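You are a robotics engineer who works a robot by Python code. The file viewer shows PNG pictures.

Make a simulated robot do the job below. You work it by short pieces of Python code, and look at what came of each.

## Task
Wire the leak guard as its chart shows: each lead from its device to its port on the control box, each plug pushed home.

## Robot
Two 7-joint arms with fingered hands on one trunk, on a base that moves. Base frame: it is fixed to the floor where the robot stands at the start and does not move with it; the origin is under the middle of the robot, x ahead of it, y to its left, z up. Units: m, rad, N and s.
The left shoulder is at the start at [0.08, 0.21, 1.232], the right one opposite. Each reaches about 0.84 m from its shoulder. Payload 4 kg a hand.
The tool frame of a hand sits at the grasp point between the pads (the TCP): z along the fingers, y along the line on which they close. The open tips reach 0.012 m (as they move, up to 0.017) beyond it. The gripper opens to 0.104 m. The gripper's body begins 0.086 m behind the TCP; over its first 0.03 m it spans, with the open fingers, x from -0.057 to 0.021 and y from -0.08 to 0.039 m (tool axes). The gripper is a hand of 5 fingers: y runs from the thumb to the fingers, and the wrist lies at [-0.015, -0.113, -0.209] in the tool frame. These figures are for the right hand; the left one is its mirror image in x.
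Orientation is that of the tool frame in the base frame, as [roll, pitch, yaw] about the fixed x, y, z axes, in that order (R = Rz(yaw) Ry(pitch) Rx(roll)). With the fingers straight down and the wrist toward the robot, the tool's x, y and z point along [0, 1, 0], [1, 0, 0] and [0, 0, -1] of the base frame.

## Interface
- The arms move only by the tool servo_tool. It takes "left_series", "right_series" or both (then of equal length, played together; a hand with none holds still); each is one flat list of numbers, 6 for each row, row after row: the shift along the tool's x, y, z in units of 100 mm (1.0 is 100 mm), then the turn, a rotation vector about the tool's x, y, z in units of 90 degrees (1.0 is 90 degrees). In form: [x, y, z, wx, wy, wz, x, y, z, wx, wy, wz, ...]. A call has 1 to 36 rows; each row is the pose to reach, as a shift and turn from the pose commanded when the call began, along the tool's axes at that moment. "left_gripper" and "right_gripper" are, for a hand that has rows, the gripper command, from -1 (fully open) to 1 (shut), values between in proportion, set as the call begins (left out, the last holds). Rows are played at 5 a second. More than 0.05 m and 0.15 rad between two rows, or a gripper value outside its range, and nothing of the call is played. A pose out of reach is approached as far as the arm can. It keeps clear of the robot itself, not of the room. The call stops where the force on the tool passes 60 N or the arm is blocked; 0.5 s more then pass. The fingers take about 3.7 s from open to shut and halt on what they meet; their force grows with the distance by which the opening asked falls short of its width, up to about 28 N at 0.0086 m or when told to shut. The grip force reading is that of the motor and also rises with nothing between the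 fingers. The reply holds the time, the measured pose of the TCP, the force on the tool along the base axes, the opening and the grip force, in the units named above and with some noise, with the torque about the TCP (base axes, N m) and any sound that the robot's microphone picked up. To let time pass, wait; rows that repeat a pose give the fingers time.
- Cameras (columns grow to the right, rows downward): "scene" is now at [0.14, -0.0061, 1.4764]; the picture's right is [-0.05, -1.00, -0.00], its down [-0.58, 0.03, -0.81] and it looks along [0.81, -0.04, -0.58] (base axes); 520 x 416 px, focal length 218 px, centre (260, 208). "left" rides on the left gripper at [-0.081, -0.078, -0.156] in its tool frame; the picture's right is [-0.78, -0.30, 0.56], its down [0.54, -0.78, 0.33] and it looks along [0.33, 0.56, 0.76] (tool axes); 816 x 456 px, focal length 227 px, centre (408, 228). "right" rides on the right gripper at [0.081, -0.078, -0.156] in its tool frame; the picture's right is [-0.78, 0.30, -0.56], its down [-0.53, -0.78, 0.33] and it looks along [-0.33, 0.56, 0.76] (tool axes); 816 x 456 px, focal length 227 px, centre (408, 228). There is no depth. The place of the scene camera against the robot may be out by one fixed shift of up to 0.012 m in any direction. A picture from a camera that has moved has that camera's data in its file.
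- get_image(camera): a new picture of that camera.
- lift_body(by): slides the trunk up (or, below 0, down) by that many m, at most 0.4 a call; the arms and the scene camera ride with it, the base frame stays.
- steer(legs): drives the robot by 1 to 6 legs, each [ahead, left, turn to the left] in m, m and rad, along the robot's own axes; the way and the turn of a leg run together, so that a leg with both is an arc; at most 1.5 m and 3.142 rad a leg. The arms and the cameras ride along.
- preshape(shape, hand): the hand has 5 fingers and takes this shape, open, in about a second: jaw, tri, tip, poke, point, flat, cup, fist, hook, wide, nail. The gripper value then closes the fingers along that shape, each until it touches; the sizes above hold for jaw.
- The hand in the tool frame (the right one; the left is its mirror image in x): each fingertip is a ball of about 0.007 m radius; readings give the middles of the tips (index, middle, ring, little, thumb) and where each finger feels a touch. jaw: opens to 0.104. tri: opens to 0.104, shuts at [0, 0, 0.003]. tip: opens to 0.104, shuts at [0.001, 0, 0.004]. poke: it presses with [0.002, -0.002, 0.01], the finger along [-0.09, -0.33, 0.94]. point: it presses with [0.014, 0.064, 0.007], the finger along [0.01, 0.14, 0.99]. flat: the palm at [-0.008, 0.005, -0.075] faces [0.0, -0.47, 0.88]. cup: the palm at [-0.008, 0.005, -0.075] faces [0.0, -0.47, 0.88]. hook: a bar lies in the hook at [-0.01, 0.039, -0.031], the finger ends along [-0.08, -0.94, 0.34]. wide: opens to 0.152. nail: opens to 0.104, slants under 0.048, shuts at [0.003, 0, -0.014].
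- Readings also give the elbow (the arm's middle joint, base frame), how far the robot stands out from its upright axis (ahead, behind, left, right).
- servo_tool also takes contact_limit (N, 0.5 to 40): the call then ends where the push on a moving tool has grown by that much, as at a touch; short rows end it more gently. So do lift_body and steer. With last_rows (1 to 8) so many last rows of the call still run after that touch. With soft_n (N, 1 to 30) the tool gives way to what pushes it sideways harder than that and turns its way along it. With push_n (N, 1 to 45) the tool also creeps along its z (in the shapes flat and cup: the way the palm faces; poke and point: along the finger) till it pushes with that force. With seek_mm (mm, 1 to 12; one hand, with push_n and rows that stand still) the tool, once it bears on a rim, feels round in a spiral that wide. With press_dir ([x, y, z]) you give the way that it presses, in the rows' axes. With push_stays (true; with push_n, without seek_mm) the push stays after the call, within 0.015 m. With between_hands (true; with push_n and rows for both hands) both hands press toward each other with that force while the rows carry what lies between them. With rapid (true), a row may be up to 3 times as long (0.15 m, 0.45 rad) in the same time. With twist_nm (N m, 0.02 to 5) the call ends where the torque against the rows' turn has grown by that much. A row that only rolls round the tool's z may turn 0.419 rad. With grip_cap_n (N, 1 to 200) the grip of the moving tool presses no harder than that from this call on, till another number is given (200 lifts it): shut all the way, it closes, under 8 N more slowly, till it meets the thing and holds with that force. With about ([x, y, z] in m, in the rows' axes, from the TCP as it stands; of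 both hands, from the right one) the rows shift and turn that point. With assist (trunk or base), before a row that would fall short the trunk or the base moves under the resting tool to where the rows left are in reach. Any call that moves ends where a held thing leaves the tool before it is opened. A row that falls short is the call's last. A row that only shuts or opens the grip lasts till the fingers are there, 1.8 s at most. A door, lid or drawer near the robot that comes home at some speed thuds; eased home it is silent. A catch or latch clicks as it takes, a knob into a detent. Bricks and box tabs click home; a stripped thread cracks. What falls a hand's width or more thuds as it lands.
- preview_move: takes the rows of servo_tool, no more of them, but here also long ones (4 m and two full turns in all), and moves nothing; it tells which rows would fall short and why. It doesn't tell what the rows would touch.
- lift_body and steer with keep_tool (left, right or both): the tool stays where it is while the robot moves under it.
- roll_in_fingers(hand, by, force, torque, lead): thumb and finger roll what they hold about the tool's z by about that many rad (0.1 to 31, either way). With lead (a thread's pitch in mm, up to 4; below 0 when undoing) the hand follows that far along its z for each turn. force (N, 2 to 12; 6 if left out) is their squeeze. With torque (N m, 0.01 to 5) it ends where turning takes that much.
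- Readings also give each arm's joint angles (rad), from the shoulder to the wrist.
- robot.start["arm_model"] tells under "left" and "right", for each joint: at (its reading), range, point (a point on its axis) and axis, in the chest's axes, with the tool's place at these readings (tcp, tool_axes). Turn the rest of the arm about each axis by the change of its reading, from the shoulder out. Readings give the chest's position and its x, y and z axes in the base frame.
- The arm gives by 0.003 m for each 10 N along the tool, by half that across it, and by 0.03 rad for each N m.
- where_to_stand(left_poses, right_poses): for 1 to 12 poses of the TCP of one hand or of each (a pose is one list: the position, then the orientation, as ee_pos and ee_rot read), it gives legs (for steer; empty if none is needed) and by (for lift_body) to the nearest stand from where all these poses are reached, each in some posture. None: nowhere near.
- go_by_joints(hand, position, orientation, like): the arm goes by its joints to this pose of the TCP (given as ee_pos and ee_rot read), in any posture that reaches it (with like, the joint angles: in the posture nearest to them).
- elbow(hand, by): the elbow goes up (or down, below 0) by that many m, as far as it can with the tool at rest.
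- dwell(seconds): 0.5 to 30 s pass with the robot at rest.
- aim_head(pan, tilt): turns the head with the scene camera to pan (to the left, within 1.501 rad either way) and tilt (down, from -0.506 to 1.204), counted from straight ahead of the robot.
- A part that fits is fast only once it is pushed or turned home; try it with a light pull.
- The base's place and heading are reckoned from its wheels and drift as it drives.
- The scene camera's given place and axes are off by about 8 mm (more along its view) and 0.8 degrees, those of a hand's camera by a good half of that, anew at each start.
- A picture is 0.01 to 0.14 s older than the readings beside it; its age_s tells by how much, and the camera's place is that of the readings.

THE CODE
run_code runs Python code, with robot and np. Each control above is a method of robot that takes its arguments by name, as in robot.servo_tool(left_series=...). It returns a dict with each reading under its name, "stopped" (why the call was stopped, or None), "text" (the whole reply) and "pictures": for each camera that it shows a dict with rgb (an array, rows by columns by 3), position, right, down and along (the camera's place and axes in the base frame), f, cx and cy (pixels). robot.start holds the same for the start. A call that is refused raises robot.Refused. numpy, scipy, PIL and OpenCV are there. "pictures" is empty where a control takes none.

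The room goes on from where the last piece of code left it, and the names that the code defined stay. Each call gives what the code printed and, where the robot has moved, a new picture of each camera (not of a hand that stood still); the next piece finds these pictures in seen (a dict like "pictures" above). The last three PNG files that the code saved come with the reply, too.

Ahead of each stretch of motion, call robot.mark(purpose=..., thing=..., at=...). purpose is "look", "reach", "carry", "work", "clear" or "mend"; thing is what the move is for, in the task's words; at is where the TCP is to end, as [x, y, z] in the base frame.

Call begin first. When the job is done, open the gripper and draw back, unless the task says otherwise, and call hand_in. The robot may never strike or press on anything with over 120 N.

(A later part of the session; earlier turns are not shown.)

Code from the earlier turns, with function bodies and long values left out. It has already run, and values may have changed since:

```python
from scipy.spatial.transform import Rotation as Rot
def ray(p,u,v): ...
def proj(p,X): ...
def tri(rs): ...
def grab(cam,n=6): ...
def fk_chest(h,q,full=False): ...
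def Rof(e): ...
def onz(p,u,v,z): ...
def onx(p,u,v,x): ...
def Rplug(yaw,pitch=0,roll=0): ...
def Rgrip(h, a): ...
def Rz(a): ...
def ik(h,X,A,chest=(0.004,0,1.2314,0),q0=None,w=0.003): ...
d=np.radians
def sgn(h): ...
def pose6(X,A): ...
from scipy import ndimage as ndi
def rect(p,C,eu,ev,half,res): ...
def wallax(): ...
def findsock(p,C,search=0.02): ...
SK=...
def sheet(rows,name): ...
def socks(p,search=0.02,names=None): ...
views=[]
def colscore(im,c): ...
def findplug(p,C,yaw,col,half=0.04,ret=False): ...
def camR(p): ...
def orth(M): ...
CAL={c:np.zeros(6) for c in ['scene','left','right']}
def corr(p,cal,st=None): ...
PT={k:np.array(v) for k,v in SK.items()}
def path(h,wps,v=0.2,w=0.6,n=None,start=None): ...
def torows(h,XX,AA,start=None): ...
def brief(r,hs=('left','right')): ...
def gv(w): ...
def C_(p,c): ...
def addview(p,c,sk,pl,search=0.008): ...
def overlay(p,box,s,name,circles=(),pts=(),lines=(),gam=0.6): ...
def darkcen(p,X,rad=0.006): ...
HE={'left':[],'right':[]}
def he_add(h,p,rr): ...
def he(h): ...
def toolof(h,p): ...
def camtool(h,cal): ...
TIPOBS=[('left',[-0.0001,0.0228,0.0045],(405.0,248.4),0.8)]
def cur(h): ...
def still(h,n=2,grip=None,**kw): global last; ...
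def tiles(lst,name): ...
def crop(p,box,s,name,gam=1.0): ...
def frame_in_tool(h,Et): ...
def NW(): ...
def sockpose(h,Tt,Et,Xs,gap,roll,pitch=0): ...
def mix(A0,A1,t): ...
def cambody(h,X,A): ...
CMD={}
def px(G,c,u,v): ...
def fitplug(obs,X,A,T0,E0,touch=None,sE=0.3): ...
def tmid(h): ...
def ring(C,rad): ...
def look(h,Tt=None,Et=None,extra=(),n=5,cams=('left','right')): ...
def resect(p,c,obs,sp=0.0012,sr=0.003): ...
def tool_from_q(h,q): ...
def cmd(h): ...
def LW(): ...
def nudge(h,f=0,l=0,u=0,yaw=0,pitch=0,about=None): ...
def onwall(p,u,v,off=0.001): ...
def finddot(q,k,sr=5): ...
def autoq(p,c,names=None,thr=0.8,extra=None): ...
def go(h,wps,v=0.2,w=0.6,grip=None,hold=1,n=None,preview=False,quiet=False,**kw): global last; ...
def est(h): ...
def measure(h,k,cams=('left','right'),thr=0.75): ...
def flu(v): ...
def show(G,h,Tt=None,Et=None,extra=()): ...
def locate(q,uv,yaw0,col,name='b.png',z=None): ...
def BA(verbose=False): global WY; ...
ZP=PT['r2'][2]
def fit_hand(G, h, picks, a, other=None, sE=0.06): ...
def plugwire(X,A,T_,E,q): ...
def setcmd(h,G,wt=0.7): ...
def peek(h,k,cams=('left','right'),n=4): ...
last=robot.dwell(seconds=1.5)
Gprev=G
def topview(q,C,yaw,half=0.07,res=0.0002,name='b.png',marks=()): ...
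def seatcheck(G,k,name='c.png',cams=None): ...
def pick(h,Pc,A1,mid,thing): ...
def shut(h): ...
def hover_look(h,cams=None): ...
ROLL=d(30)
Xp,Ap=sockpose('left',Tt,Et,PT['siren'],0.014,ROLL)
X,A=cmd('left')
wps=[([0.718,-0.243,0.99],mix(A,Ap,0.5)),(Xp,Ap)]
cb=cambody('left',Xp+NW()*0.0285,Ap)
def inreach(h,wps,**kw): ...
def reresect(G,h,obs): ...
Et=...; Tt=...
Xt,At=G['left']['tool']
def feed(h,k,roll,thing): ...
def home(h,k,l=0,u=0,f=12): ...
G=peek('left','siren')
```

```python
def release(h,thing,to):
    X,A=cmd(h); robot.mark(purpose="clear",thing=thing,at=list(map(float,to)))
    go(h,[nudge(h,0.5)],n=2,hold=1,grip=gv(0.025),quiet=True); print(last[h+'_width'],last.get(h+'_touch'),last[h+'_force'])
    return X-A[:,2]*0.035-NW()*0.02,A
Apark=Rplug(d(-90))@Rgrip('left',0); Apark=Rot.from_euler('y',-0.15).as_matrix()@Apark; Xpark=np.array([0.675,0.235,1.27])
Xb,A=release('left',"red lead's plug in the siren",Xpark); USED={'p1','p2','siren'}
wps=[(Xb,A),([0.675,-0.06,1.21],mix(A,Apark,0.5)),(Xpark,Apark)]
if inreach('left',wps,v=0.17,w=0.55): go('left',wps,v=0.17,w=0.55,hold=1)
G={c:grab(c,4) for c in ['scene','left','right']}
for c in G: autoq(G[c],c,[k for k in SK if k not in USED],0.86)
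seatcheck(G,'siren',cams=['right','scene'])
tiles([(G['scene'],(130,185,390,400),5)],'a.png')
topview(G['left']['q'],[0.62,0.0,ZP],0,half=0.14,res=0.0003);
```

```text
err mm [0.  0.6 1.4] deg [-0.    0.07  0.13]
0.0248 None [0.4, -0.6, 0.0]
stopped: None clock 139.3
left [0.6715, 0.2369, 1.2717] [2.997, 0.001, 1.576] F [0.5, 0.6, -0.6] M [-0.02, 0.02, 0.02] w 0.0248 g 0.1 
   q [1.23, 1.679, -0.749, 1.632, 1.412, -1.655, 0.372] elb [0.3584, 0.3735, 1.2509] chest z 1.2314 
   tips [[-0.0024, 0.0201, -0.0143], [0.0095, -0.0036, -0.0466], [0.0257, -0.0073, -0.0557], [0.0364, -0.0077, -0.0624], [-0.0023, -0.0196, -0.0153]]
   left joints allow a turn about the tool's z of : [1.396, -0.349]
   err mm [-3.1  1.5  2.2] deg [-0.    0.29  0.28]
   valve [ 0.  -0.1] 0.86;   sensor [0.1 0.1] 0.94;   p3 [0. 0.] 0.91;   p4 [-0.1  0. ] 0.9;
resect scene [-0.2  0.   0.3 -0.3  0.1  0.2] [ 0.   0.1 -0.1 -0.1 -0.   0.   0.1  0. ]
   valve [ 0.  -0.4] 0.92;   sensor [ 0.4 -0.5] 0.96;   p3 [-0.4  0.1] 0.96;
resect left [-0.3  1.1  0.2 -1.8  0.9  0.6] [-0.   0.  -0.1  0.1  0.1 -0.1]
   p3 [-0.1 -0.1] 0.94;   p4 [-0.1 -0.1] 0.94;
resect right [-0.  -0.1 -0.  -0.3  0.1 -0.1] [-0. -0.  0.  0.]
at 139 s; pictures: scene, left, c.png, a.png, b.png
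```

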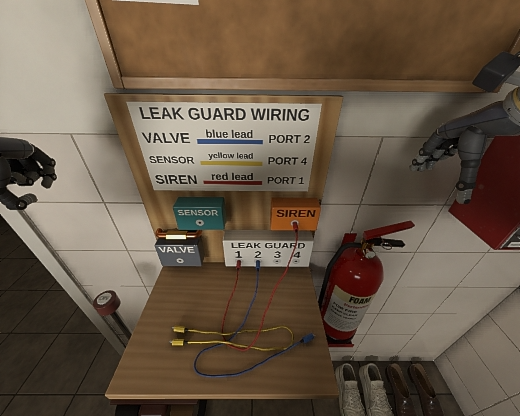

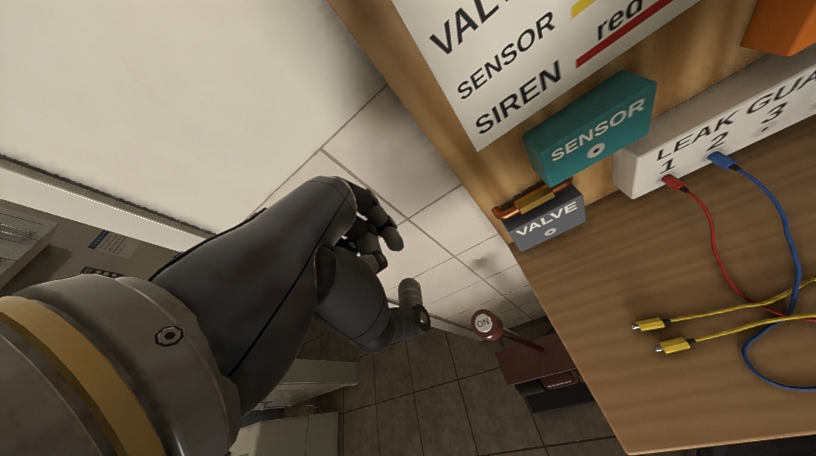

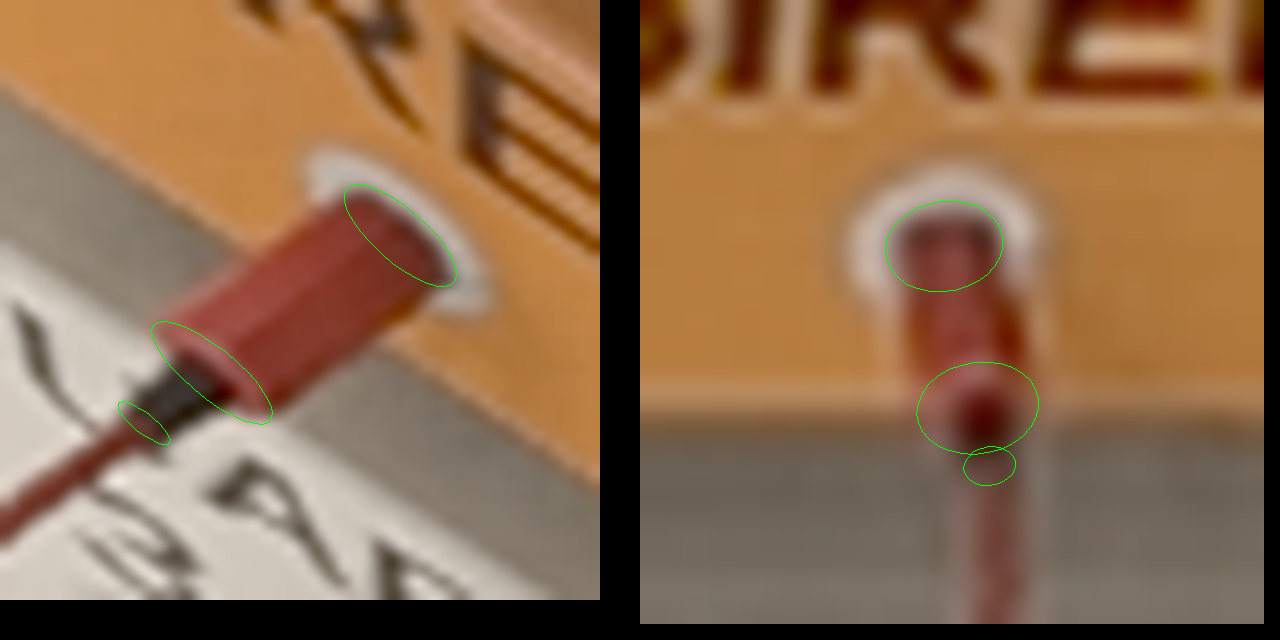

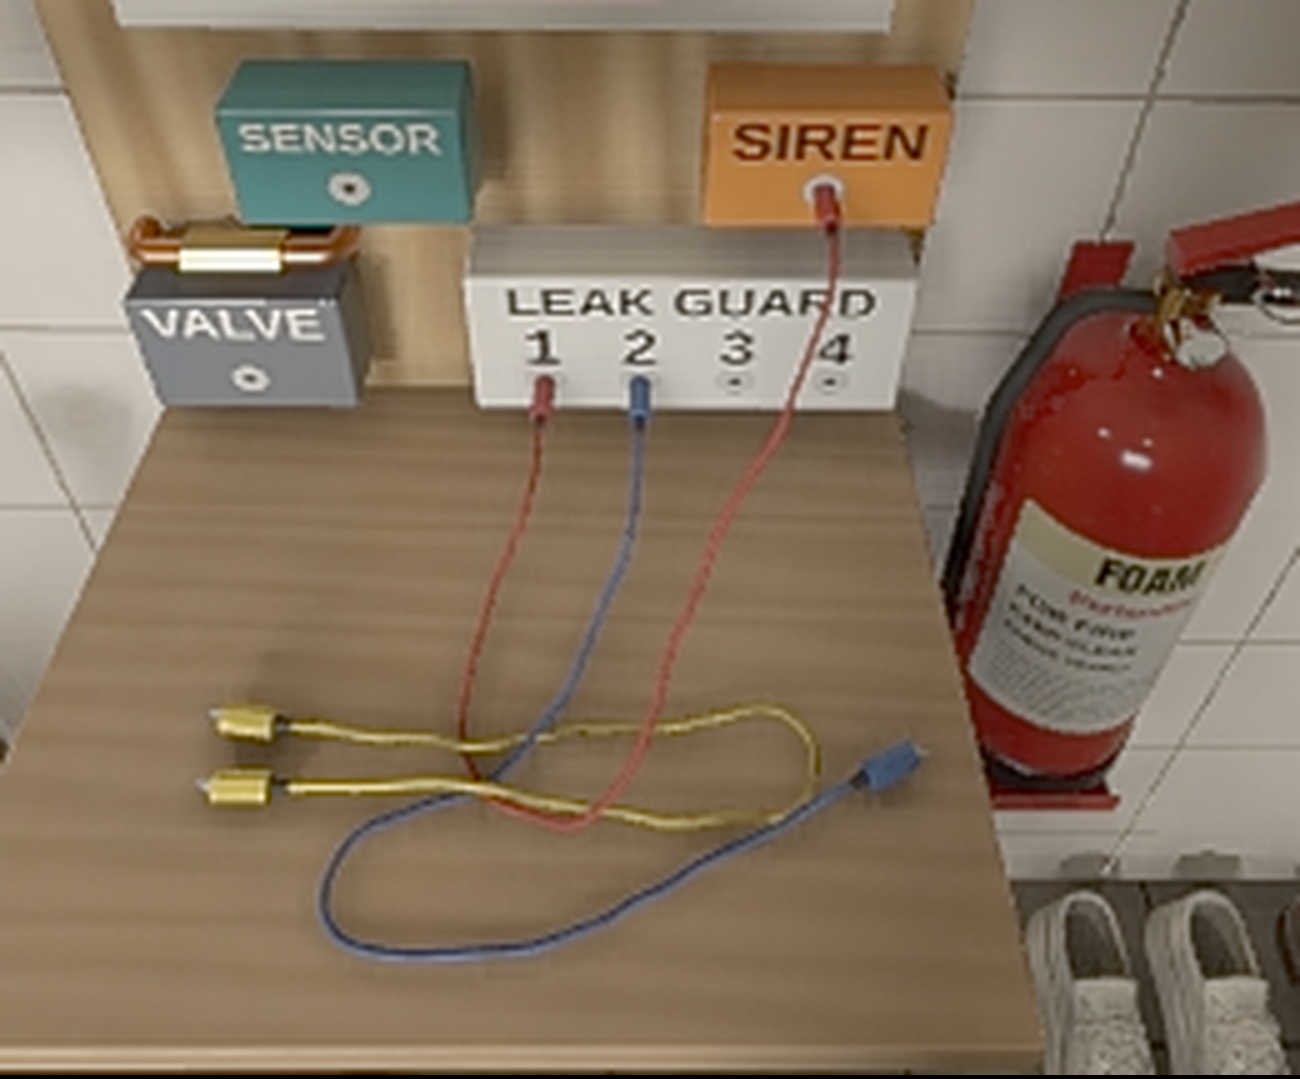

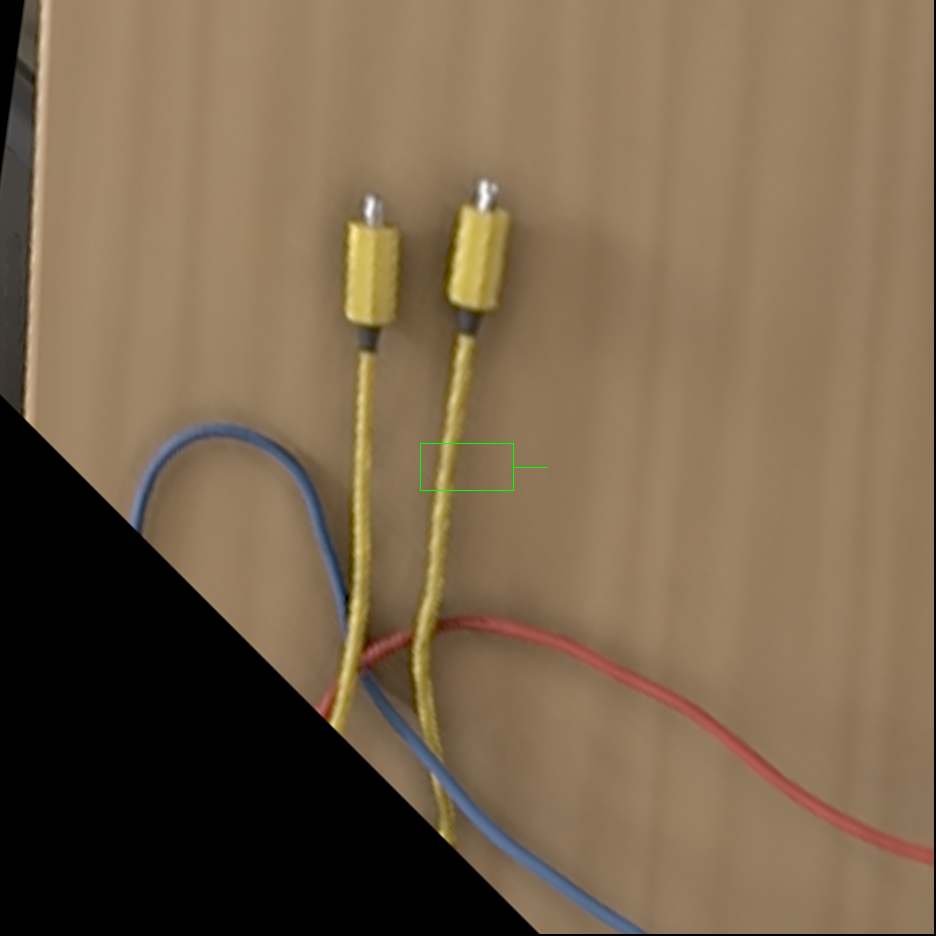

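```python
qs,qr=G['scene']['q'],G['right']['q']
im=G['right']['rgbf']; red=ndi.gaussian_filter(colscore(im,'r'),0.6)
RED=[]
for u,v in [(834,240),(831,290),(812,350),(790,410),(750,480),(715,545),(680,625),(655,710)]:
    o,dd=ray(qs,130+u/5,185+v/5); ts=np.linspace(0.5,0.75,500); Xs=o+ts[:,None]*dd; ok=(Xs[:,2]>0.882)&(Xs[:,0]<0.76); uv=proj(qr,Xs)
    s=ndi.map_coordinates(red,[uv[:,1]-.5,uv[:,0]-.5],order=1,cval=-1); s[~ok]=-1; pk=[i for i in range(1,499) if s[i]>=s[i-1] and s[i]>s[i+1] and s[i]>-0.08]
    print([(Xs[i].round(3).tolist(),round(s[i],2)) for i in pk])
crop(G['right'],(0,60,420,340),3,'a.png',0.6)
print('hose',tri([ray(qs,130+1085/5,185+300/5),ray(qr,296,234)]),tri([ray(qs,130+1150/5,185+298/5),ray(qr,322,245)]))
print('handle',tri([ray(qs,130+1172/5,185+235/5),ray(qr,333,232)]))
Y2=np.array([0.5915,0.058,ZP]); Y1=np.array([0.6233,0.0627,ZP])
MIDR=np.array([0.0022,0,-0.0145]); TILT=d(28); A1=Rplug(d(92))@Rgrip('right',TILT)
X,A=est('right'); Xh=Y2-A1@MIDR+[-0.004,-0.014,0.038]
wps=[([0.575,-0.24,1.13],mix(A,A1,0.5)),(Xh,A1)]
go('right',wps,v=0.18,preview=True);
```

```text
[([0.75, -0.248, 1.104], np.float64(0.1))]
[([0.724, -0.243, 1.093], np.float64(0.12))]
[([0.702, -0.232, 1.074], np.float64(0.09)), ([0.703, -0.232, 1.074], np.float64(0.09))]
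[([0.682, -0.219, 1.053], np.float64(0.09))]
[([0.661, -0.199, 1.029], np.float64(0.06))]
[([0.643, -0.181, 1.002], np.float64(0.07))]
[([0.621, -0.163, 0.97], np.float64(0.07)), ([0.622, -0.163, 0.969], np.float64(0.07))]
[([0.591, -0.15, 0.948], np.float64(0.07))]
hose (array([ 0.734 , -0.3807,  1.0737]), [np.float64(0.0015184029620566122), np.float64(0.001518402962056754)]) (array([ 0.7444, -0.4237,  1.0627]), [np.float64(0.0007634597388936548), np.float64(0.000763459738893862)])
handle (array([ 0.7546, -0.4262,  1.1018]), [np.float64(0.0038972155116615025), np.float64(0.003897215511661538)])
22 every row is in reach
right fingertips at the last pose, as now bent (base frame): [[0.644, 0.058, 0.913], [0.645, 0.044, 0.904], [0.646, 0.027, 0.9], [0.645, 0.005, 0.91], [0.527, 0.048, 0.911]]
at 139 s; pictures: scene, a.png
```

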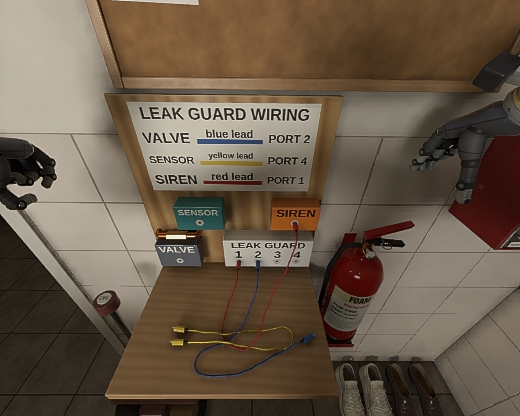

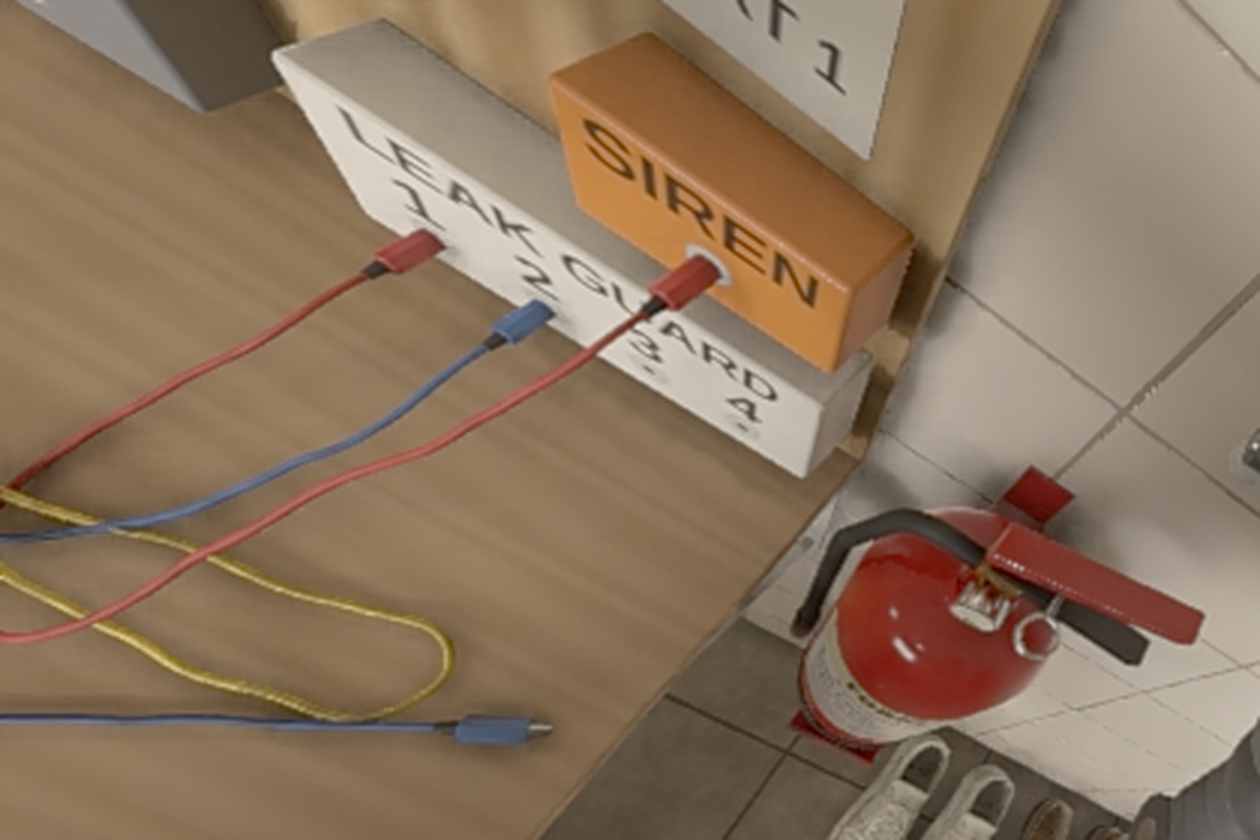

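```python
gx,gy,gz=np.meshgrid(np.arange(0.68,0.83,0.003),np.arange(-0.5,-0.32,0.003),np.arange(0.8,1.15,0.005),indexing='ij'); P_=np.c_[gx.ravel(),gy.ravel(),gz.ravel()]
cnt=np.zeros(len(P_)); bad=np.zeros(len(P_))
for q in [views[i]['q'] for i in (0,1,2,3,4,5,6)]+[Gprev['right']['q']]:
    im=q['rgbf']; dark=((im.max(2)<62)&(im[...,0]-im[...,1]<16)).astype(float); uv=proj(q,P_); H,W=dark.shape
    ins=(uv[:,0]>1)&(uv[:,0]<W-1)&(uv[:,1]>1)&(uv[:,1]<H-1)&((P_-q['position'])@q['along']>0)
    s=ndi.map_coordinates(dark,[uv[:,1]-.5,uv[:,0]-.5],order=1); cnt+=ins; bad+=ins*(s<0.3)
sel=P_[(bad==0)&(cnt>=5)]
for z in np.arange(0.8,1.15,0.02):
    s=sel[np.abs(sel[:,2]-z)<0.01]
    if len(s): print(round(z,2),s.min(0)[:2],s.max(0)[:2],len(s))
q0=views[2]['q']; print('gauge',tri([ray(qs,130+1200/5,185+347/5),ray(qr,978/3,60+612/3),ray(q0,100+1240/4,884/4),ray(views[0]['q'],1136/3,636/3)]))
print('handle',tri([ray(qs,130+1170/5,185+234/5),ray(qr,988/3,60+558/3),ray(views[0]['q'],1124/3,581/3)]))
HAND=[((0.006,0.04,-0.037),0.008),((0.008,0.035,-0.075),0.014),((-0.04,0.03,-0.08),0.014),((0.012,0.0,-0.10),0.018),((-0.04,0,-0.105),0.018),((-0.015,-0.045,-0.125),0.035),((-0.015,-0.075,-0.16),0.04),((-0.015,-0.113,-0.209),0.06),((0.003,-0.036,-0.02),0.01),((0,-0.045,-0.07),0.02)]
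a=d(27); Er=np.array([np.cos(a),-0.03,np.sin(a)]); Er/=np.linalg.norm(Er); Tr=np.array([0.003,-0.001,-0.0135])+Er*0.025
for roll in (35,42,48):
    Xp,Ap=sockpose('right',Tr,Er,PT['p4'],-0.0135,d(roll)); cb=cambody('right',Xp,Ap); fw=(cb-PT['p1'])@NW()
    print(roll,'cam',fw.max().round(3),cb.min(0),cb.max(0))
    print('   ',[((Xp+Ap@c).round(3).tolist(),r_) for c,r_ in HAND])
```

```text
0.82 [ 0.74 -0.38] [ 0.827 -0.362] 38
0.84 [ 0.737 -0.389] [ 0.827 -0.356] 168
0.86 [ 0.737 -0.392] [ 0.827 -0.356] 219
0.88 [ 0.68  -0.446] [ 0.821 -0.356] 147
0.9 [ 0.68  -0.431] [ 0.824 -0.356] 103
0.92 [ 0.74  -0.395] [ 0.815 -0.356] 95
0.94 [ 0.74  -0.389] [ 0.806 -0.353] 64
0.96 [ 0.74  -0.419] [ 0.827 -0.353] 80
0.98 [ 0.74  -0.377] [ 0.761 -0.356] 81
1.0 [ 0.74  -0.383] [ 0.761 -0.356] 91
1.02 [ 0.74  -0.395] [ 0.764 -0.359] 93
1.04 [ 0.743 -0.473] [ 0.764 -0.368] 216
1.06 [ 0.737 -0.497] [ 0.758 -0.374] 189
1.08 [ 0.725 -0.5  ] [ 0.74  -0.401] 12
1.1 [ 0.701 -0.374] [ 0.704 -0.368] 3
1.12 [ 0.689 -0.371] [ 0.689 -0.371] 1
gauge (array([ 0.726 , -0.4486,  1.0412]), [np.float64(0.0017379466044095363), np.float64(0.0008671379109951092), np.float64(0.0014128707364729745), np.float64(0.001246823078511564)])
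handle (array([ 0.739 , -0.4236,  1.1069]), [np.float64(0.005287247709318281), np.float64(0.008816480447916523), np.float64(0.004473408925329874)])
35 cam 0.013 [ 0.7659 -0.3165  1.1203] [ 0.8013 -0.2815  1.1526]
    [([0.767, -0.315, 0.943], 0.008), ([0.751, -0.33, 0.975], 0.014), ([0.707, -0.313, 0.964], 0.014), ([0.745, -0.314, 1.015], 0.018), ([0.697, -0.3, 1.0], 0.018), ([0.712, -0.281, 1.05], 0.035), ([0.697, -0.273, 1.093], 0.04), ([0.677, -0.266, 1.15], 0.06), ([0.777, -0.244, 0.973], 0.01), ([0.751, -0.259, 1.014], 0.02)]
42 cam 0.013 [ 0.7649 -0.3408  1.1133] [ 0.8004 -0.3025  1.1496]
    [([0.767, -0.314, 0.938], 0.008), ([0.751, -0.332, 0.967], 0.014), ([0.707, -0.314, 0.959], 0.014), ([0.744, -0.322, 1.009], 0.018), ([0.696, -0.306, 0.995], 0.018), ([0.712, -0.293, 1.047], 0.035), ([0.697, -0.291, 1.091], 0.04), ([0.676, -0.29, 1.149], 0.06), ([0.777, -0.247, 0.976], 0.01), ([0.751, -0.267, 1.015], 0.02)]
48 cam 0.013 [ 0.7641 -0.3609  1.1054] [ 0.7997 -0.3202  1.1446]
    [([0.767, -0.312, 0.933], 0.008), ([0.751, -0.334, 0.96], 0.014), ([0.707, -0.315, 0.954], 0.014), ([0.744, -0.328, 1.003], 0.018), ([0.696, -0.311, 0.991], 0.018), ([0.711, -0.303, 1.044], 0.035), ([0.696, -0.306, 1.087], 0.04), ([0.675, -0.311, 1.145], 0.06), ([0.777, -0.25, 0.978], 0.01), ([0.751, -0.274, 1.015], 0.02)]
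at 139 s; pictures: none, as the robot has not moved
```

```python
Lref=G['left']; Ltips=last['left_fingertips']
robot.mark(purpose="reach",thing="yellow lead's plug",at=(Y2-A1@MIDR).tolist())
last=robot.preshape(shape='nail',hand='right'); CMD['right']=None
X,A=est('right'); wps=[([0.575,-0.22,1.14],mix(A,A1,0.5)),(Xh,A1)]
go('right',wps,v=0.18,grip=gv(0.024),hold=2)
G=hover_look('right',['right','left'])
fl=dict(Lref); fl['rgbf']=Lref['rgbf'][:,::-1]
tiles([(G['right'],(370,215,478,345),6),(fl,(370,215,478,345),6)],'a.png')
topview(G['right']['q'],Y2,d(88.5));
```

```text
stopped: None clock 145.8
right [0.5848, 0.0493, 0.9138] [3.14, -0.489, 1.606] F [-0.2, 0.6, 0.1] M [-0.01, -0.01, 0.02] w 0.024 g 0.0 
   q [0.023, 1.178, -1.77, 1.712, 0.37, -1.197, 2.096] elb [0.5453, -0.3545, 1.1209] chest z 1.2325 
   tips [[0.0028, 0.0206, -0.0133], [-0.0091, -0.0038, -0.0468], [-0.0247, -0.0068, -0.0556], [-0.0362, -0.0083, -0.062], [0.0023, -0.0195, -0.0149]]
   left_mean force : [0.17, 0.02, -0.19]
   right_mean force : [0.03, -0.09, 0.27]
   right joints allow a turn about the tool's z of : [1.92, -6.283]
   err mm [-1.7  0.7  1.4] deg [-0.06 -0.14 -0.05]
   valve [0.6 0.2] 0.99;   p3 [ 1.2 -0.4] 0.98;   p4 [ 1.4 -0.5] 0.98;
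resect right [-0.3  0.6  0.   2.1  0.1 -0.4] [-0.  -0.1 -0.1  0.   0.1  0.1]
   valve [0.8 1.1] 0.92;   sensor [1.5 1.2] 0.96;   p3 [1.4 1.5] 0.96;
resect left [ 1.1  0.6  0.7 -1.5 -2.1  0.5] [ 0.1 -0.1 -0.2 -0.   0.1  0. ]
true-cmd [-0.001   0.0019  0.0016]
at 146 s; pictures: scene, right, a.png, b.png
```

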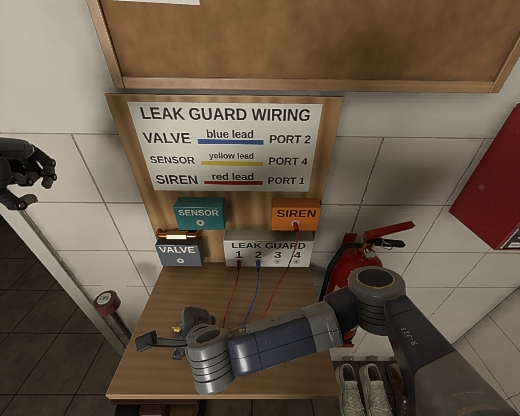

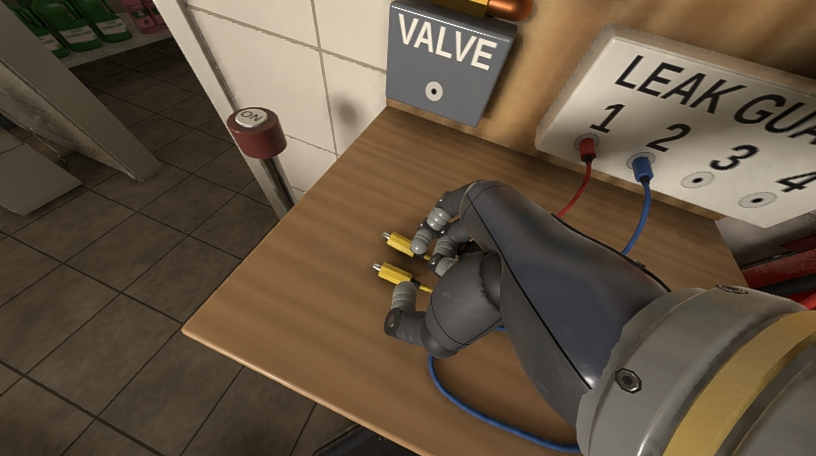

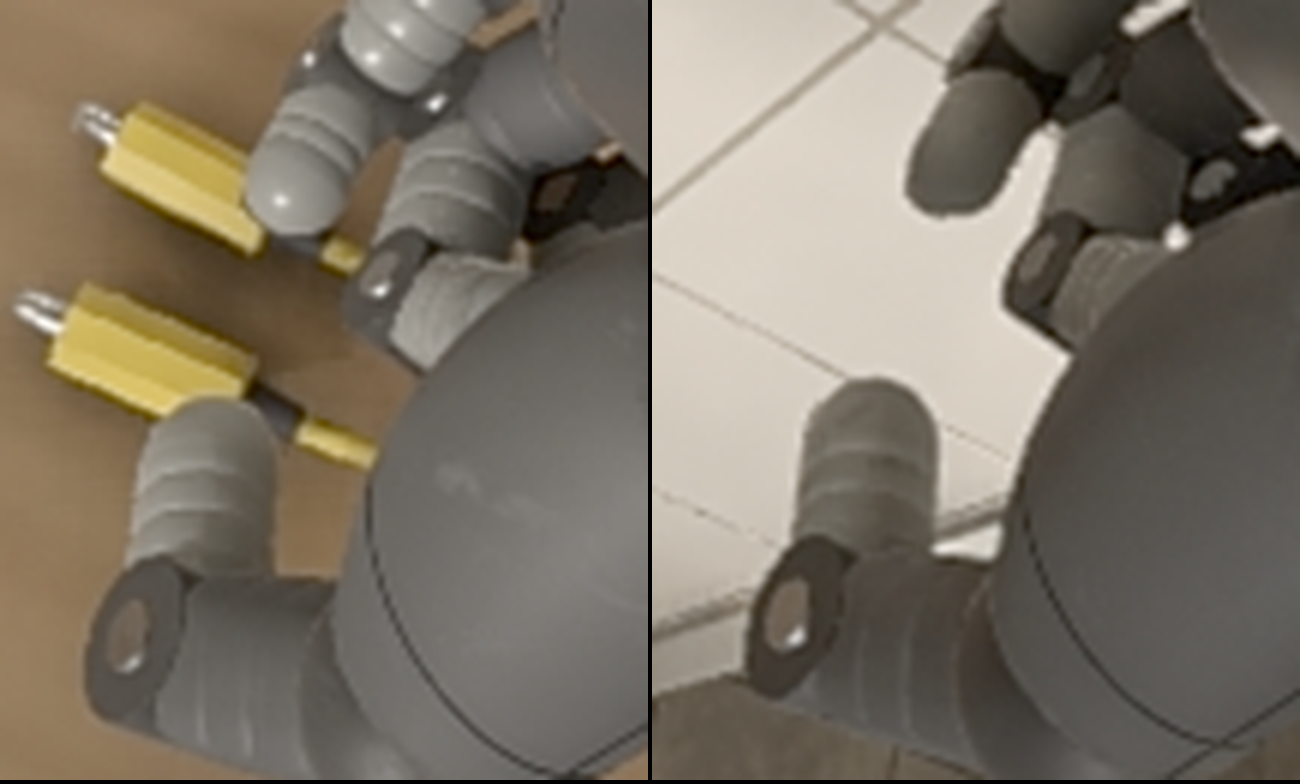

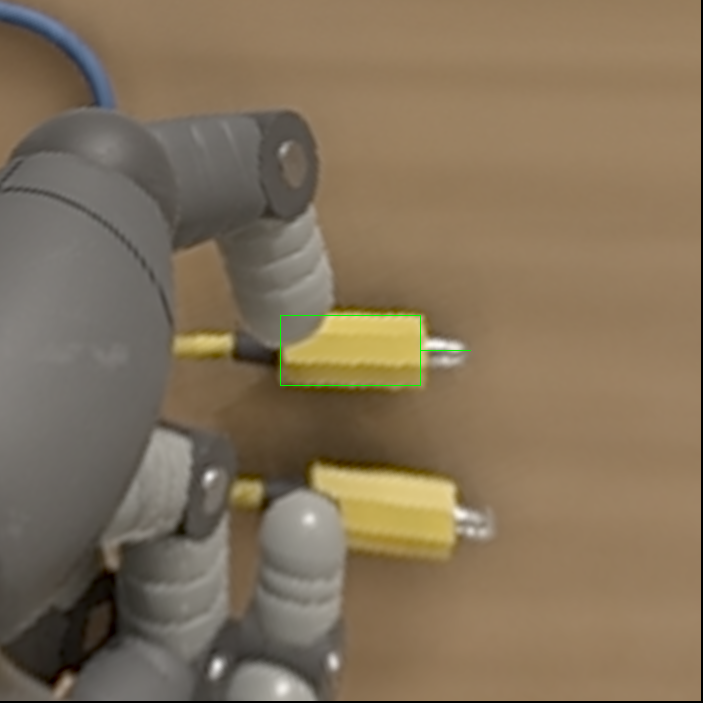

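```python
t=np.array([0.003,-0.001,-0.0145]); ul=proj(camtool('left',CAL['left']),t*[-1,1,1]); ul[0]=816-ul[0]; print(proj(camtool('right',CAL['right']),t)-ul,'seen',(-1.6,3.1), len(HE['right']),he('right')[0],he('left')[0])
TIPOBS.append(('right',t,ul+[-1.6,3.1],0.7))
views.append(dict(cam='right',p=G['right'],stand=1,obs=dict(G['right']['obs'])))
views.append(dict(cam='left',p=Lref,stand=1,obs=dict(Lref['obs'])))
BA(); ZP=PT['r2'][2]
autoq(G['right'],'right',['valve','p3','p4']); G['right']['tool']=tool_from_q('right',G['right']['q']); print(G['right']['tool'][0]-cmd('right')[0])
q=G['right']['q']
for n,(a_,b_) in {'y2':((12,303),(300,425)),'y1':((72,112),(322,250))}.items():
    t_=onz(q,370+a_[0]/6,215+a_[1]/6,ZP); r_=onz(q,370+b_[0]/6,215+b_[1]/6,ZP); print(n,(t_+r_)/2,np.degrees(np.arctan2(*(t_-r_)[[1,0]])),np.linalg.norm(t_-r_))
```

```text
[-1.054   1.3495] seen (-1.6, 3.1) 6 [ 0.0809 -0.0776 -0.1544] [-0.0813 -0.0768 -0.1554]
tip left [-0.1997  0.1048]
tip right [ 0.3271 -0.4142]
cal {'scene': array([  6.1,  -7.2,  -1. ,   6. ,   0.5, -10.2]), 'left': array([-1.2,  1.2,  7.1, -0.8,  2.2, -8. ]), 'right': array([ 1.8, -1. ,  8.7,  2.6,  3.3, -3.3])} odo [-0.0022 -0.      0.0016] WY -0.0392442504189034
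valve [0.8041 0.0951 0.9492] [0.7 0.6 1.1]
sensor [0.8007 0.0101 1.1042] [0.7 0.5 1.1]
siren [ 0.7907 -0.2496  1.1037] [0.7 0.5 1. ]
p1 [ 0.7968 -0.0896  0.9488] [0.6 0.5 1.1]
p2 [ 0.7944 -0.1495  0.9489] [0.6 0.5 1. ]
p3 [ 0.792  -0.2095  0.9488] [0.7 0.5 1. ]
p4 [ 0.7897 -0.2694  0.9488] [0.7 0.5 1.1]
b1 [ 0.6343 -0.2422  0.8891] [0.8 0.6 1.3]
b2 [ 0.5879 -0.2673  0.8889] [0.8 0.7 1.3]
r1 [ 0.7421 -0.2255  0.8886] [0.8 0.6 1.1]
r2 [ 0.701  -0.2559  0.8886] [0.8 0.6 1.3]
   valve [ 0.2 -0.2] 0.99;   p3 [ 0.5 -0.9] 0.98;   p4 [ 0.5 -1. ] 0.98;
resect right [-0.5  0.2 -0.1  1.4  0.5 -1. ] [-0.  -0.  -0.1  0.   0.   0. ]
[-0.0014  0.0014  0.0015]
y2 [0.5917 0.0577 0.8886] 88.08137001322282 0.04686024607835978
y1 [0.6235 0.0628 0.8886] 80.50799283048045 0.047075967315468564
at 146 s; pictures: none, as the robot has not moved
```

```python
setcmd('right',G,0.9); MIDR=np.array([0.0025,0,-0.0142]); Y2=np.array([0.5917,0.0577,ZP]); Y1=np.array([0.6235,0.0628,ZP])
Aa=Rplug(d(89))@Rgrip('right',TILT); Ab=Rplug(d(95))@Rgrip('right',TILT)
go('right',[(Y2+[-0.005,-0.001,0.014]-Aa@MIDR,Aa),(Y2+[-0.0065,-0.001,0.005]-Aa@MIDR,Aa),(Y2+[-0.012,-0.0012,0.003]-mix(Aa,Ab,.3)@MIDR,mix(Aa,Ab,.3)),(Y2+[-0.024,-0.002,0.002]-Ab@MIDR,Ab)],v=0.025,w=0.3,hold=0,contact_limit=3.5)
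G=hover_look('right',['right'])
Xt,At=G['right']['tool']; print(Xt+At@MIDR)
Pc=Y2+[-0.0165,-0.001,0]; topview(G['right']['q'],Pc,d(95));
```

```text
stopped: stopped in row 10 (right hand): the force on the tool changed by as much as was asked; the commanded pose now lies on the row's line, as far along as the tool got clock 148.2
right [0.5872, 0.0615, 0.8849] [-3.141, -0.492, 1.552] F [0.7, -0.5, 0.1] M [-0.02, -0.05, 0.01] w 0.0246 g 0.0 
   q [-0.038, 1.107, -1.775, 1.627, 0.297, -1.204, 2.155] elb [0.5394, -0.3381, 1.1019] chest z 1.2318 
   tips [[0.0019, 0.0201, -0.0148], [-0.0091, -0.0038, -0.0468], [-0.0247, -0.0068, -0.0556], [-0.0362, -0.0083, -0.062], [0.0023, -0.0195, -0.0149]]
   right_touch : [[-0.003, 0.036, -0.0153], None, None, None, None]
   right joints allow a turn about the tool's z of : [1.92, -6.283]
   stopped in row 10 (right hand) : the force on the tool changed by as much as was asked; the commanded pose now lies on the row's line, as far along as the tool got
   err mm [19.3  0.9  8.3] deg [ 0.17  0.12 -6.05]
   valve [0.6 0.6] 0.99;   p3 [-0.2  0.4] 0.98;   p4 [-0.8  0.4] 0.98;
resect right [-0.5  0.8  0.4 -0.3 -0.4 -0.1] [-0.1 -0.  -0.1  0.   0.1 -0. ]
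true-cmd [-0.0007  0.0005  0.0005]
[0.5853 0.0567 0.8997]
at 148 s; pictures: scene, right, b.png
```

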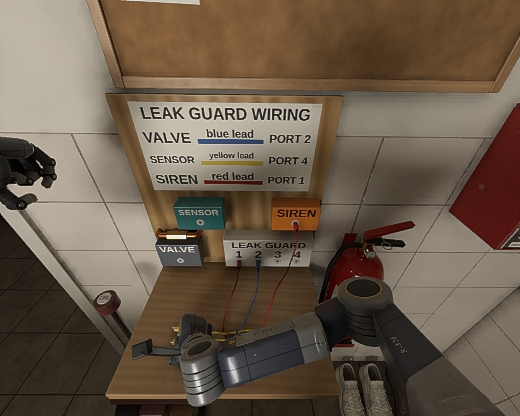

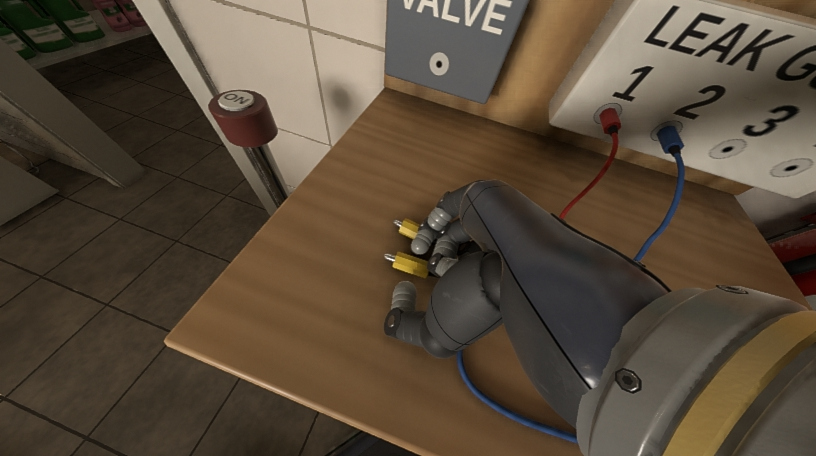

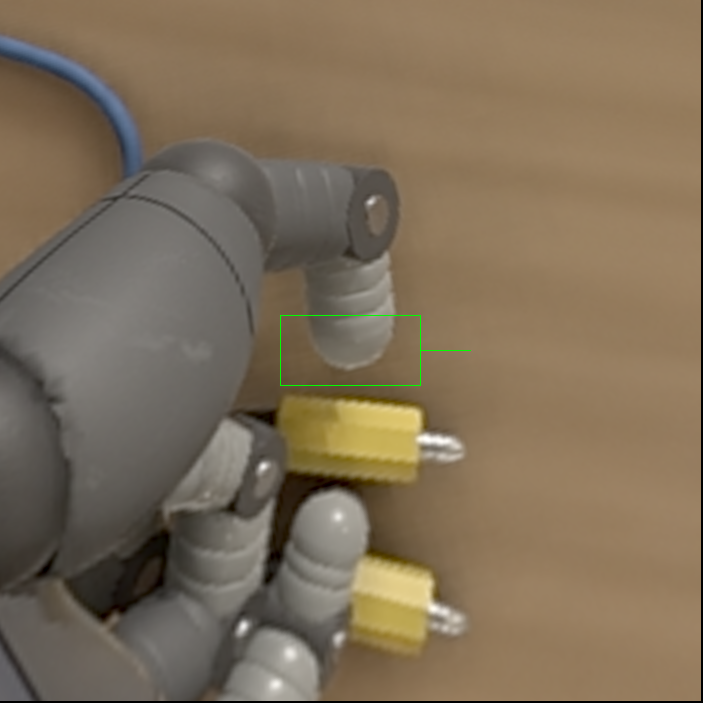

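```python
setcmd('right',G,0.7); X,A=cmd('right')
go('right',[(X+[-0.006,0,-0.0005],A),(X+[-0.012,0,-0.0025],A),(X+[-0.018,-0.0005,-0.004],A)],v=0.02,hold=0,contact_limit=4)
G=hover_look('right',['right'])
Xt,At=G['right']['tool']; print(Xt+At@MIDR)
Pc=Y2+[-0.0165,-0.001,0]; topview(G['right']['q'],Pc,d(95));
```

```text
stopped: None clock 150.1
right [0.5682, 0.0604, 0.8809] [-3.139, -0.492, 1.551] F [1.2, 0.4, -0.9] M [0.03, 0.01, 0.01] w 0.0247 g 0.0 
   q [-0.049, 1.075, -1.785, 1.658, 0.258, -1.244, 2.183] elb [0.5337, -0.3375, 1.0928] chest z 1.2319 
   tips [[0.0019, 0.0201, -0.0148], [-0.0091, -0.0038, -0.0468], [-0.0247, -0.0068, -0.0556], [-0.0362, -0.0083, -0.062], [0.0017, -0.0207, -0.0153]]
   right joints allow a turn about the tool's z of : [1.92, -6.283]
   err mm [ 0.5 -0.  -0.7] deg [ 0.03 -0.06  0.02]
   valve [ 0.  -0.5] 0.99;   p3 [ 0.1 -0.9] 0.98;   p4 [ 0.  -0.9] 0.98;
resect right [-0.4  0.1 -0.2  0.4  0.6 -0.9] [-0.  -0.  -0.1  0.1  0.1 -0. ]
true-cmd [-0.0001  0.0002 -0.0007]
[0.5675 0.0562 0.8949]
at 150 s; pictures: scene, right, b.png
```

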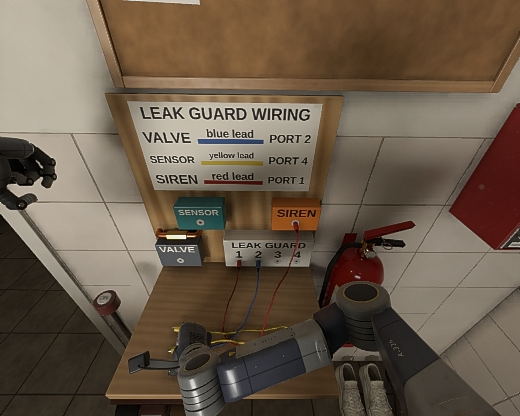

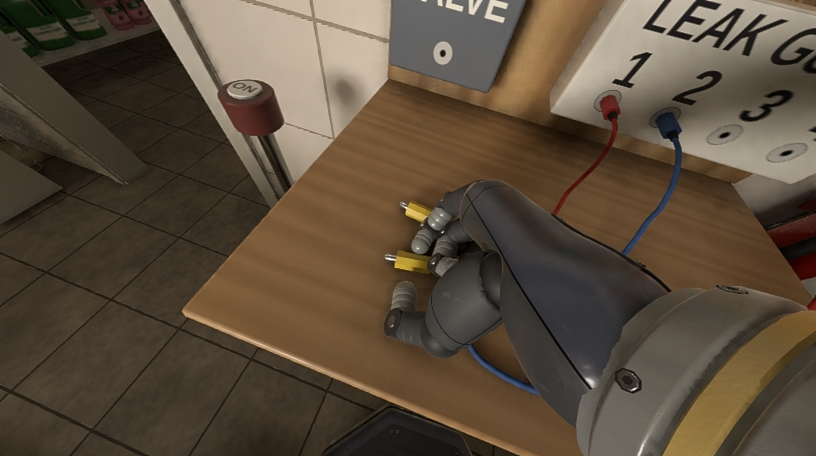

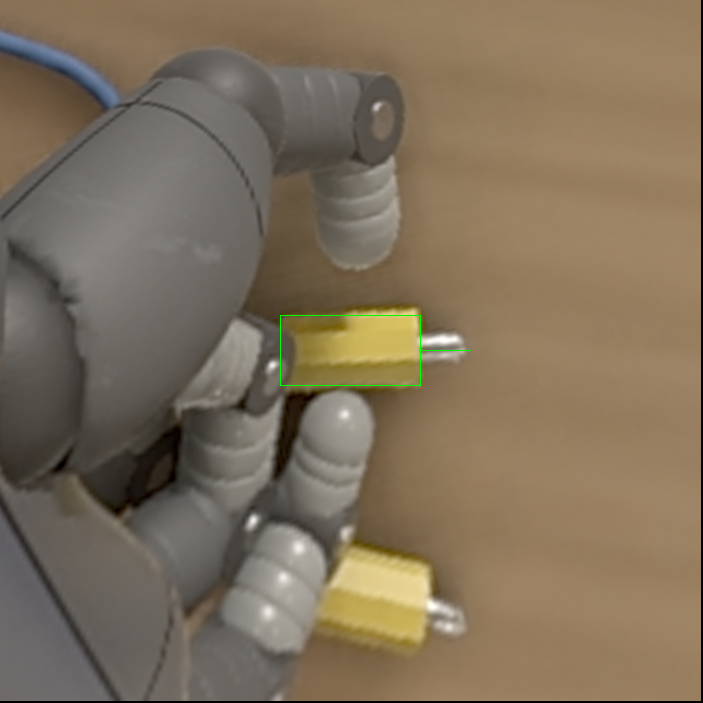

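```python
setcmd('right',G,0.7); A1=Rplug(d(97.5))@Rgrip('right',TILT); Pg=np.array([0.571,0.0555,ZP]); Xg=Pg-A1@MIDR
go('right',[(Xg+[0,0,0.002],A1)],v=0.02,w=0.3,hold=0,quiet=True)
Xc=cmd('right')[0].copy(); still('right',4,push_n=3,press_dir=(A1.T@[0,0,-1.]).tolist())
X,A=est('right'); z=(X+A@MIDR)[2]; print('mid at',X+A@MIDR); Xc[2]=X[2]-0.001; CMD['right']=(Xc,A1)
if z<ZP+0.0008: shut('right')
G=look('right',cams=('right',))
```

```text
err mm [ 0.8 -0.4 -0.3] deg [-0.18  0.03 -0.14]
stopped: None clock 152.8
right [0.571, 0.0587, 0.8756] [-3.14, -0.486, 1.696] F [0.1, -0.8, 2.1] M [-0.04, -0.05, -0.02] w 0.025 g 0.1 
   q [0.017, 1.11, -1.838, 1.649, 0.295, -1.073, 2.07] elb [0.541, -0.3536, 1.1032] chest z 1.232 
   tips [[0.0019, 0.0201, -0.0148], [-0.0094, -0.0043, -0.0484], [-0.0247, -0.0081, -0.055], [-0.0362, -0.0083, -0.062], [0.0018, -0.0205, -0.0148]]
   left_mean force : [0.14, 0.03, -0.08]
   right_mean force : [0.06, -0.27, 2.18]
   right_touch : [None, [-0.0098, 0.0063, -0.0235], None, None, None]
   right joints allow a turn about the tool's z of : [2.094, -6.283]
mid at [0.5717 0.0547 0.8892]
stopped: None clock 155.3
right [0.5712, 0.0594, 0.8728] [3.141, -0.488, 1.699] F [-0.2, 1.1, 4.2] M [-0.01, -0.01, 0.0] w 0.014 g 6.0 
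   q [0.017, 1.105, -1.84, 1.646, 0.288, -1.07, 2.072] elb [0.5396, -0.3542, 1.1037] chest z 1.232 
   tips [[0.0028, 0.014, -0.0155], [-0.0085, -0.0027, -0.0573], [-0.0256, -0.0064, -0.0646], [-0.0366, -0.0058, -0.0684], [0.0027, -0.012, -0.0158]]
   left_mean force : [-0.1, 0.15, 0.15]
   right_mean force : [0.23, 0.04, 1.95]
   right_touch : [[0.0013, 0.0124, -0.0133], None, None, None, [0.0022, -0.0082, -0.0135]]
   right joints allow a turn about the tool's z of : [2.094, -6.283]
at 155 s; pictures: scene, right, a.png
```

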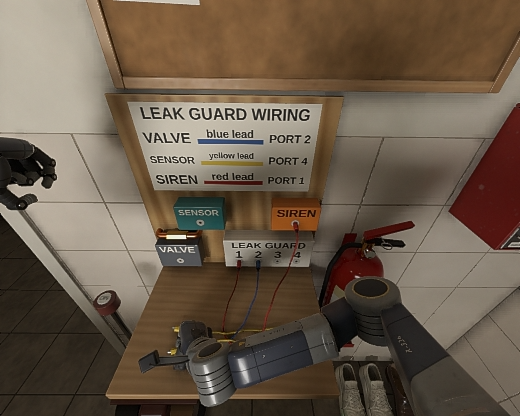

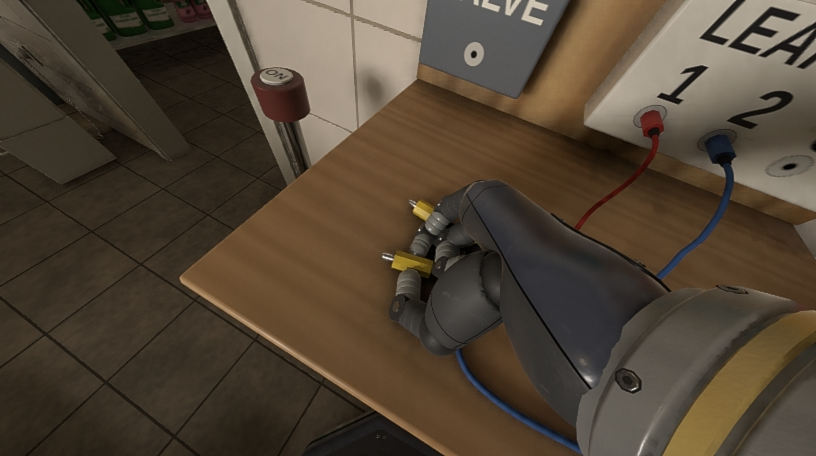

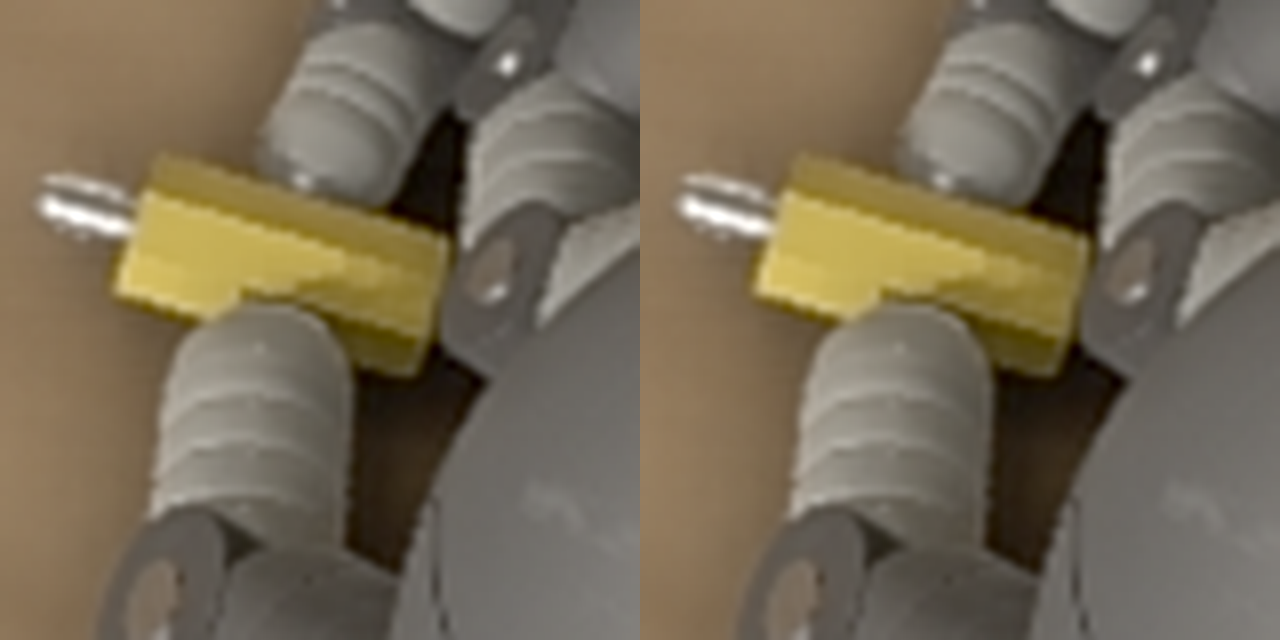

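```python
gp=np.array([0.0028,0,-0.0145]); X,A=cmd('right'); A2=Rplug(d(97.5))@Rgrip('right',d(35)); X2=X+A@gp-A2@gp+[0,0,0.0007]
robot.mark(purpose="carry",thing="yellow lead's plug to port 4",at=(PT['p4']-NW()*0.025).tolist())
go('right',[(X2,A2)],w=0.2,hold=0,contact_limit=8,grip=1.0,grip_cap_n=9)
if not last['stopped']:
    go('right',[(X2+[0,-0.001,0.013],A2)],v=0.02,grip=1.0,grip_cap_n=20,hold=2)
G=look('right',cams=('right',))
```

```text
stopped: None clock 156.8
right [0.5706, 0.0607, 0.8757] [3.14, -0.608, 1.701] F [0.1, 0.1, 4.8] M [-0.26, -0.07, 0.01] w 0.013 g 9.3 
   q [0.108, 1.038, -1.857, 1.667, 0.173, -0.955, 2.126] elb [0.525, -0.3771, 1.0861] chest z 1.2335 
   tips [[0.0029, 0.0135, -0.0146], [-0.0082, -0.002, -0.0584], [-0.0242, -0.0034, -0.0656], [-0.0364, -0.0064, -0.0709], [0.0034, -0.0107, -0.0159]]
   right_touch : [[0.0025, 0.0086, -0.0156], None, [-0.0329, 0.0166, -0.0302], [-0.0474, 0.0101, -0.0405], [0.0036, -0.0052, -0.0165]]
   right joints allow a turn about the tool's z of : [2.094, -6.109]
   err mm [-0.  -0.8  1.3] deg [-0.18 -0.1  -0.08]
stopped: None clock 158.5
right [0.5718, 0.0597, 0.8852] [-3.14, -0.613, 1.697] F [0.2, 0.1, 0.4] M [-0.01, 0.0, 0.01] w 0.0104 g 19.7 
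   q [0.112, 1.065, -1.852, 1.695, 0.201, -0.969, 2.129] elb [0.5306, -0.3822, 1.0929] chest z 1.2328 
   tips [[0.0084, 0.0126, -0.0146], [-0.0082, -0.002, -0.0584], [-0.0242, -0.0034, -0.0656], [-0.0367, -0.0068, -0.0706], [0.0021, -0.0104, -0.0155]]
   left_mean force : [-0.31, 0.19, -0.29]
   right_mean force : [0.45, -0.27, -0.47]
   right_touch : [[0.0071, 0.008, -0.0144], None, None, None, [0.0042, -0.0051, -0.0146]]
   right joints allow a turn about the tool's z of : [2.094, -6.109]
   err mm [ 1.2 -0.2 -1.4] deg [ 0.08  0.07 -0.19]
at 159 s; pictures: scene, right, a.png
```

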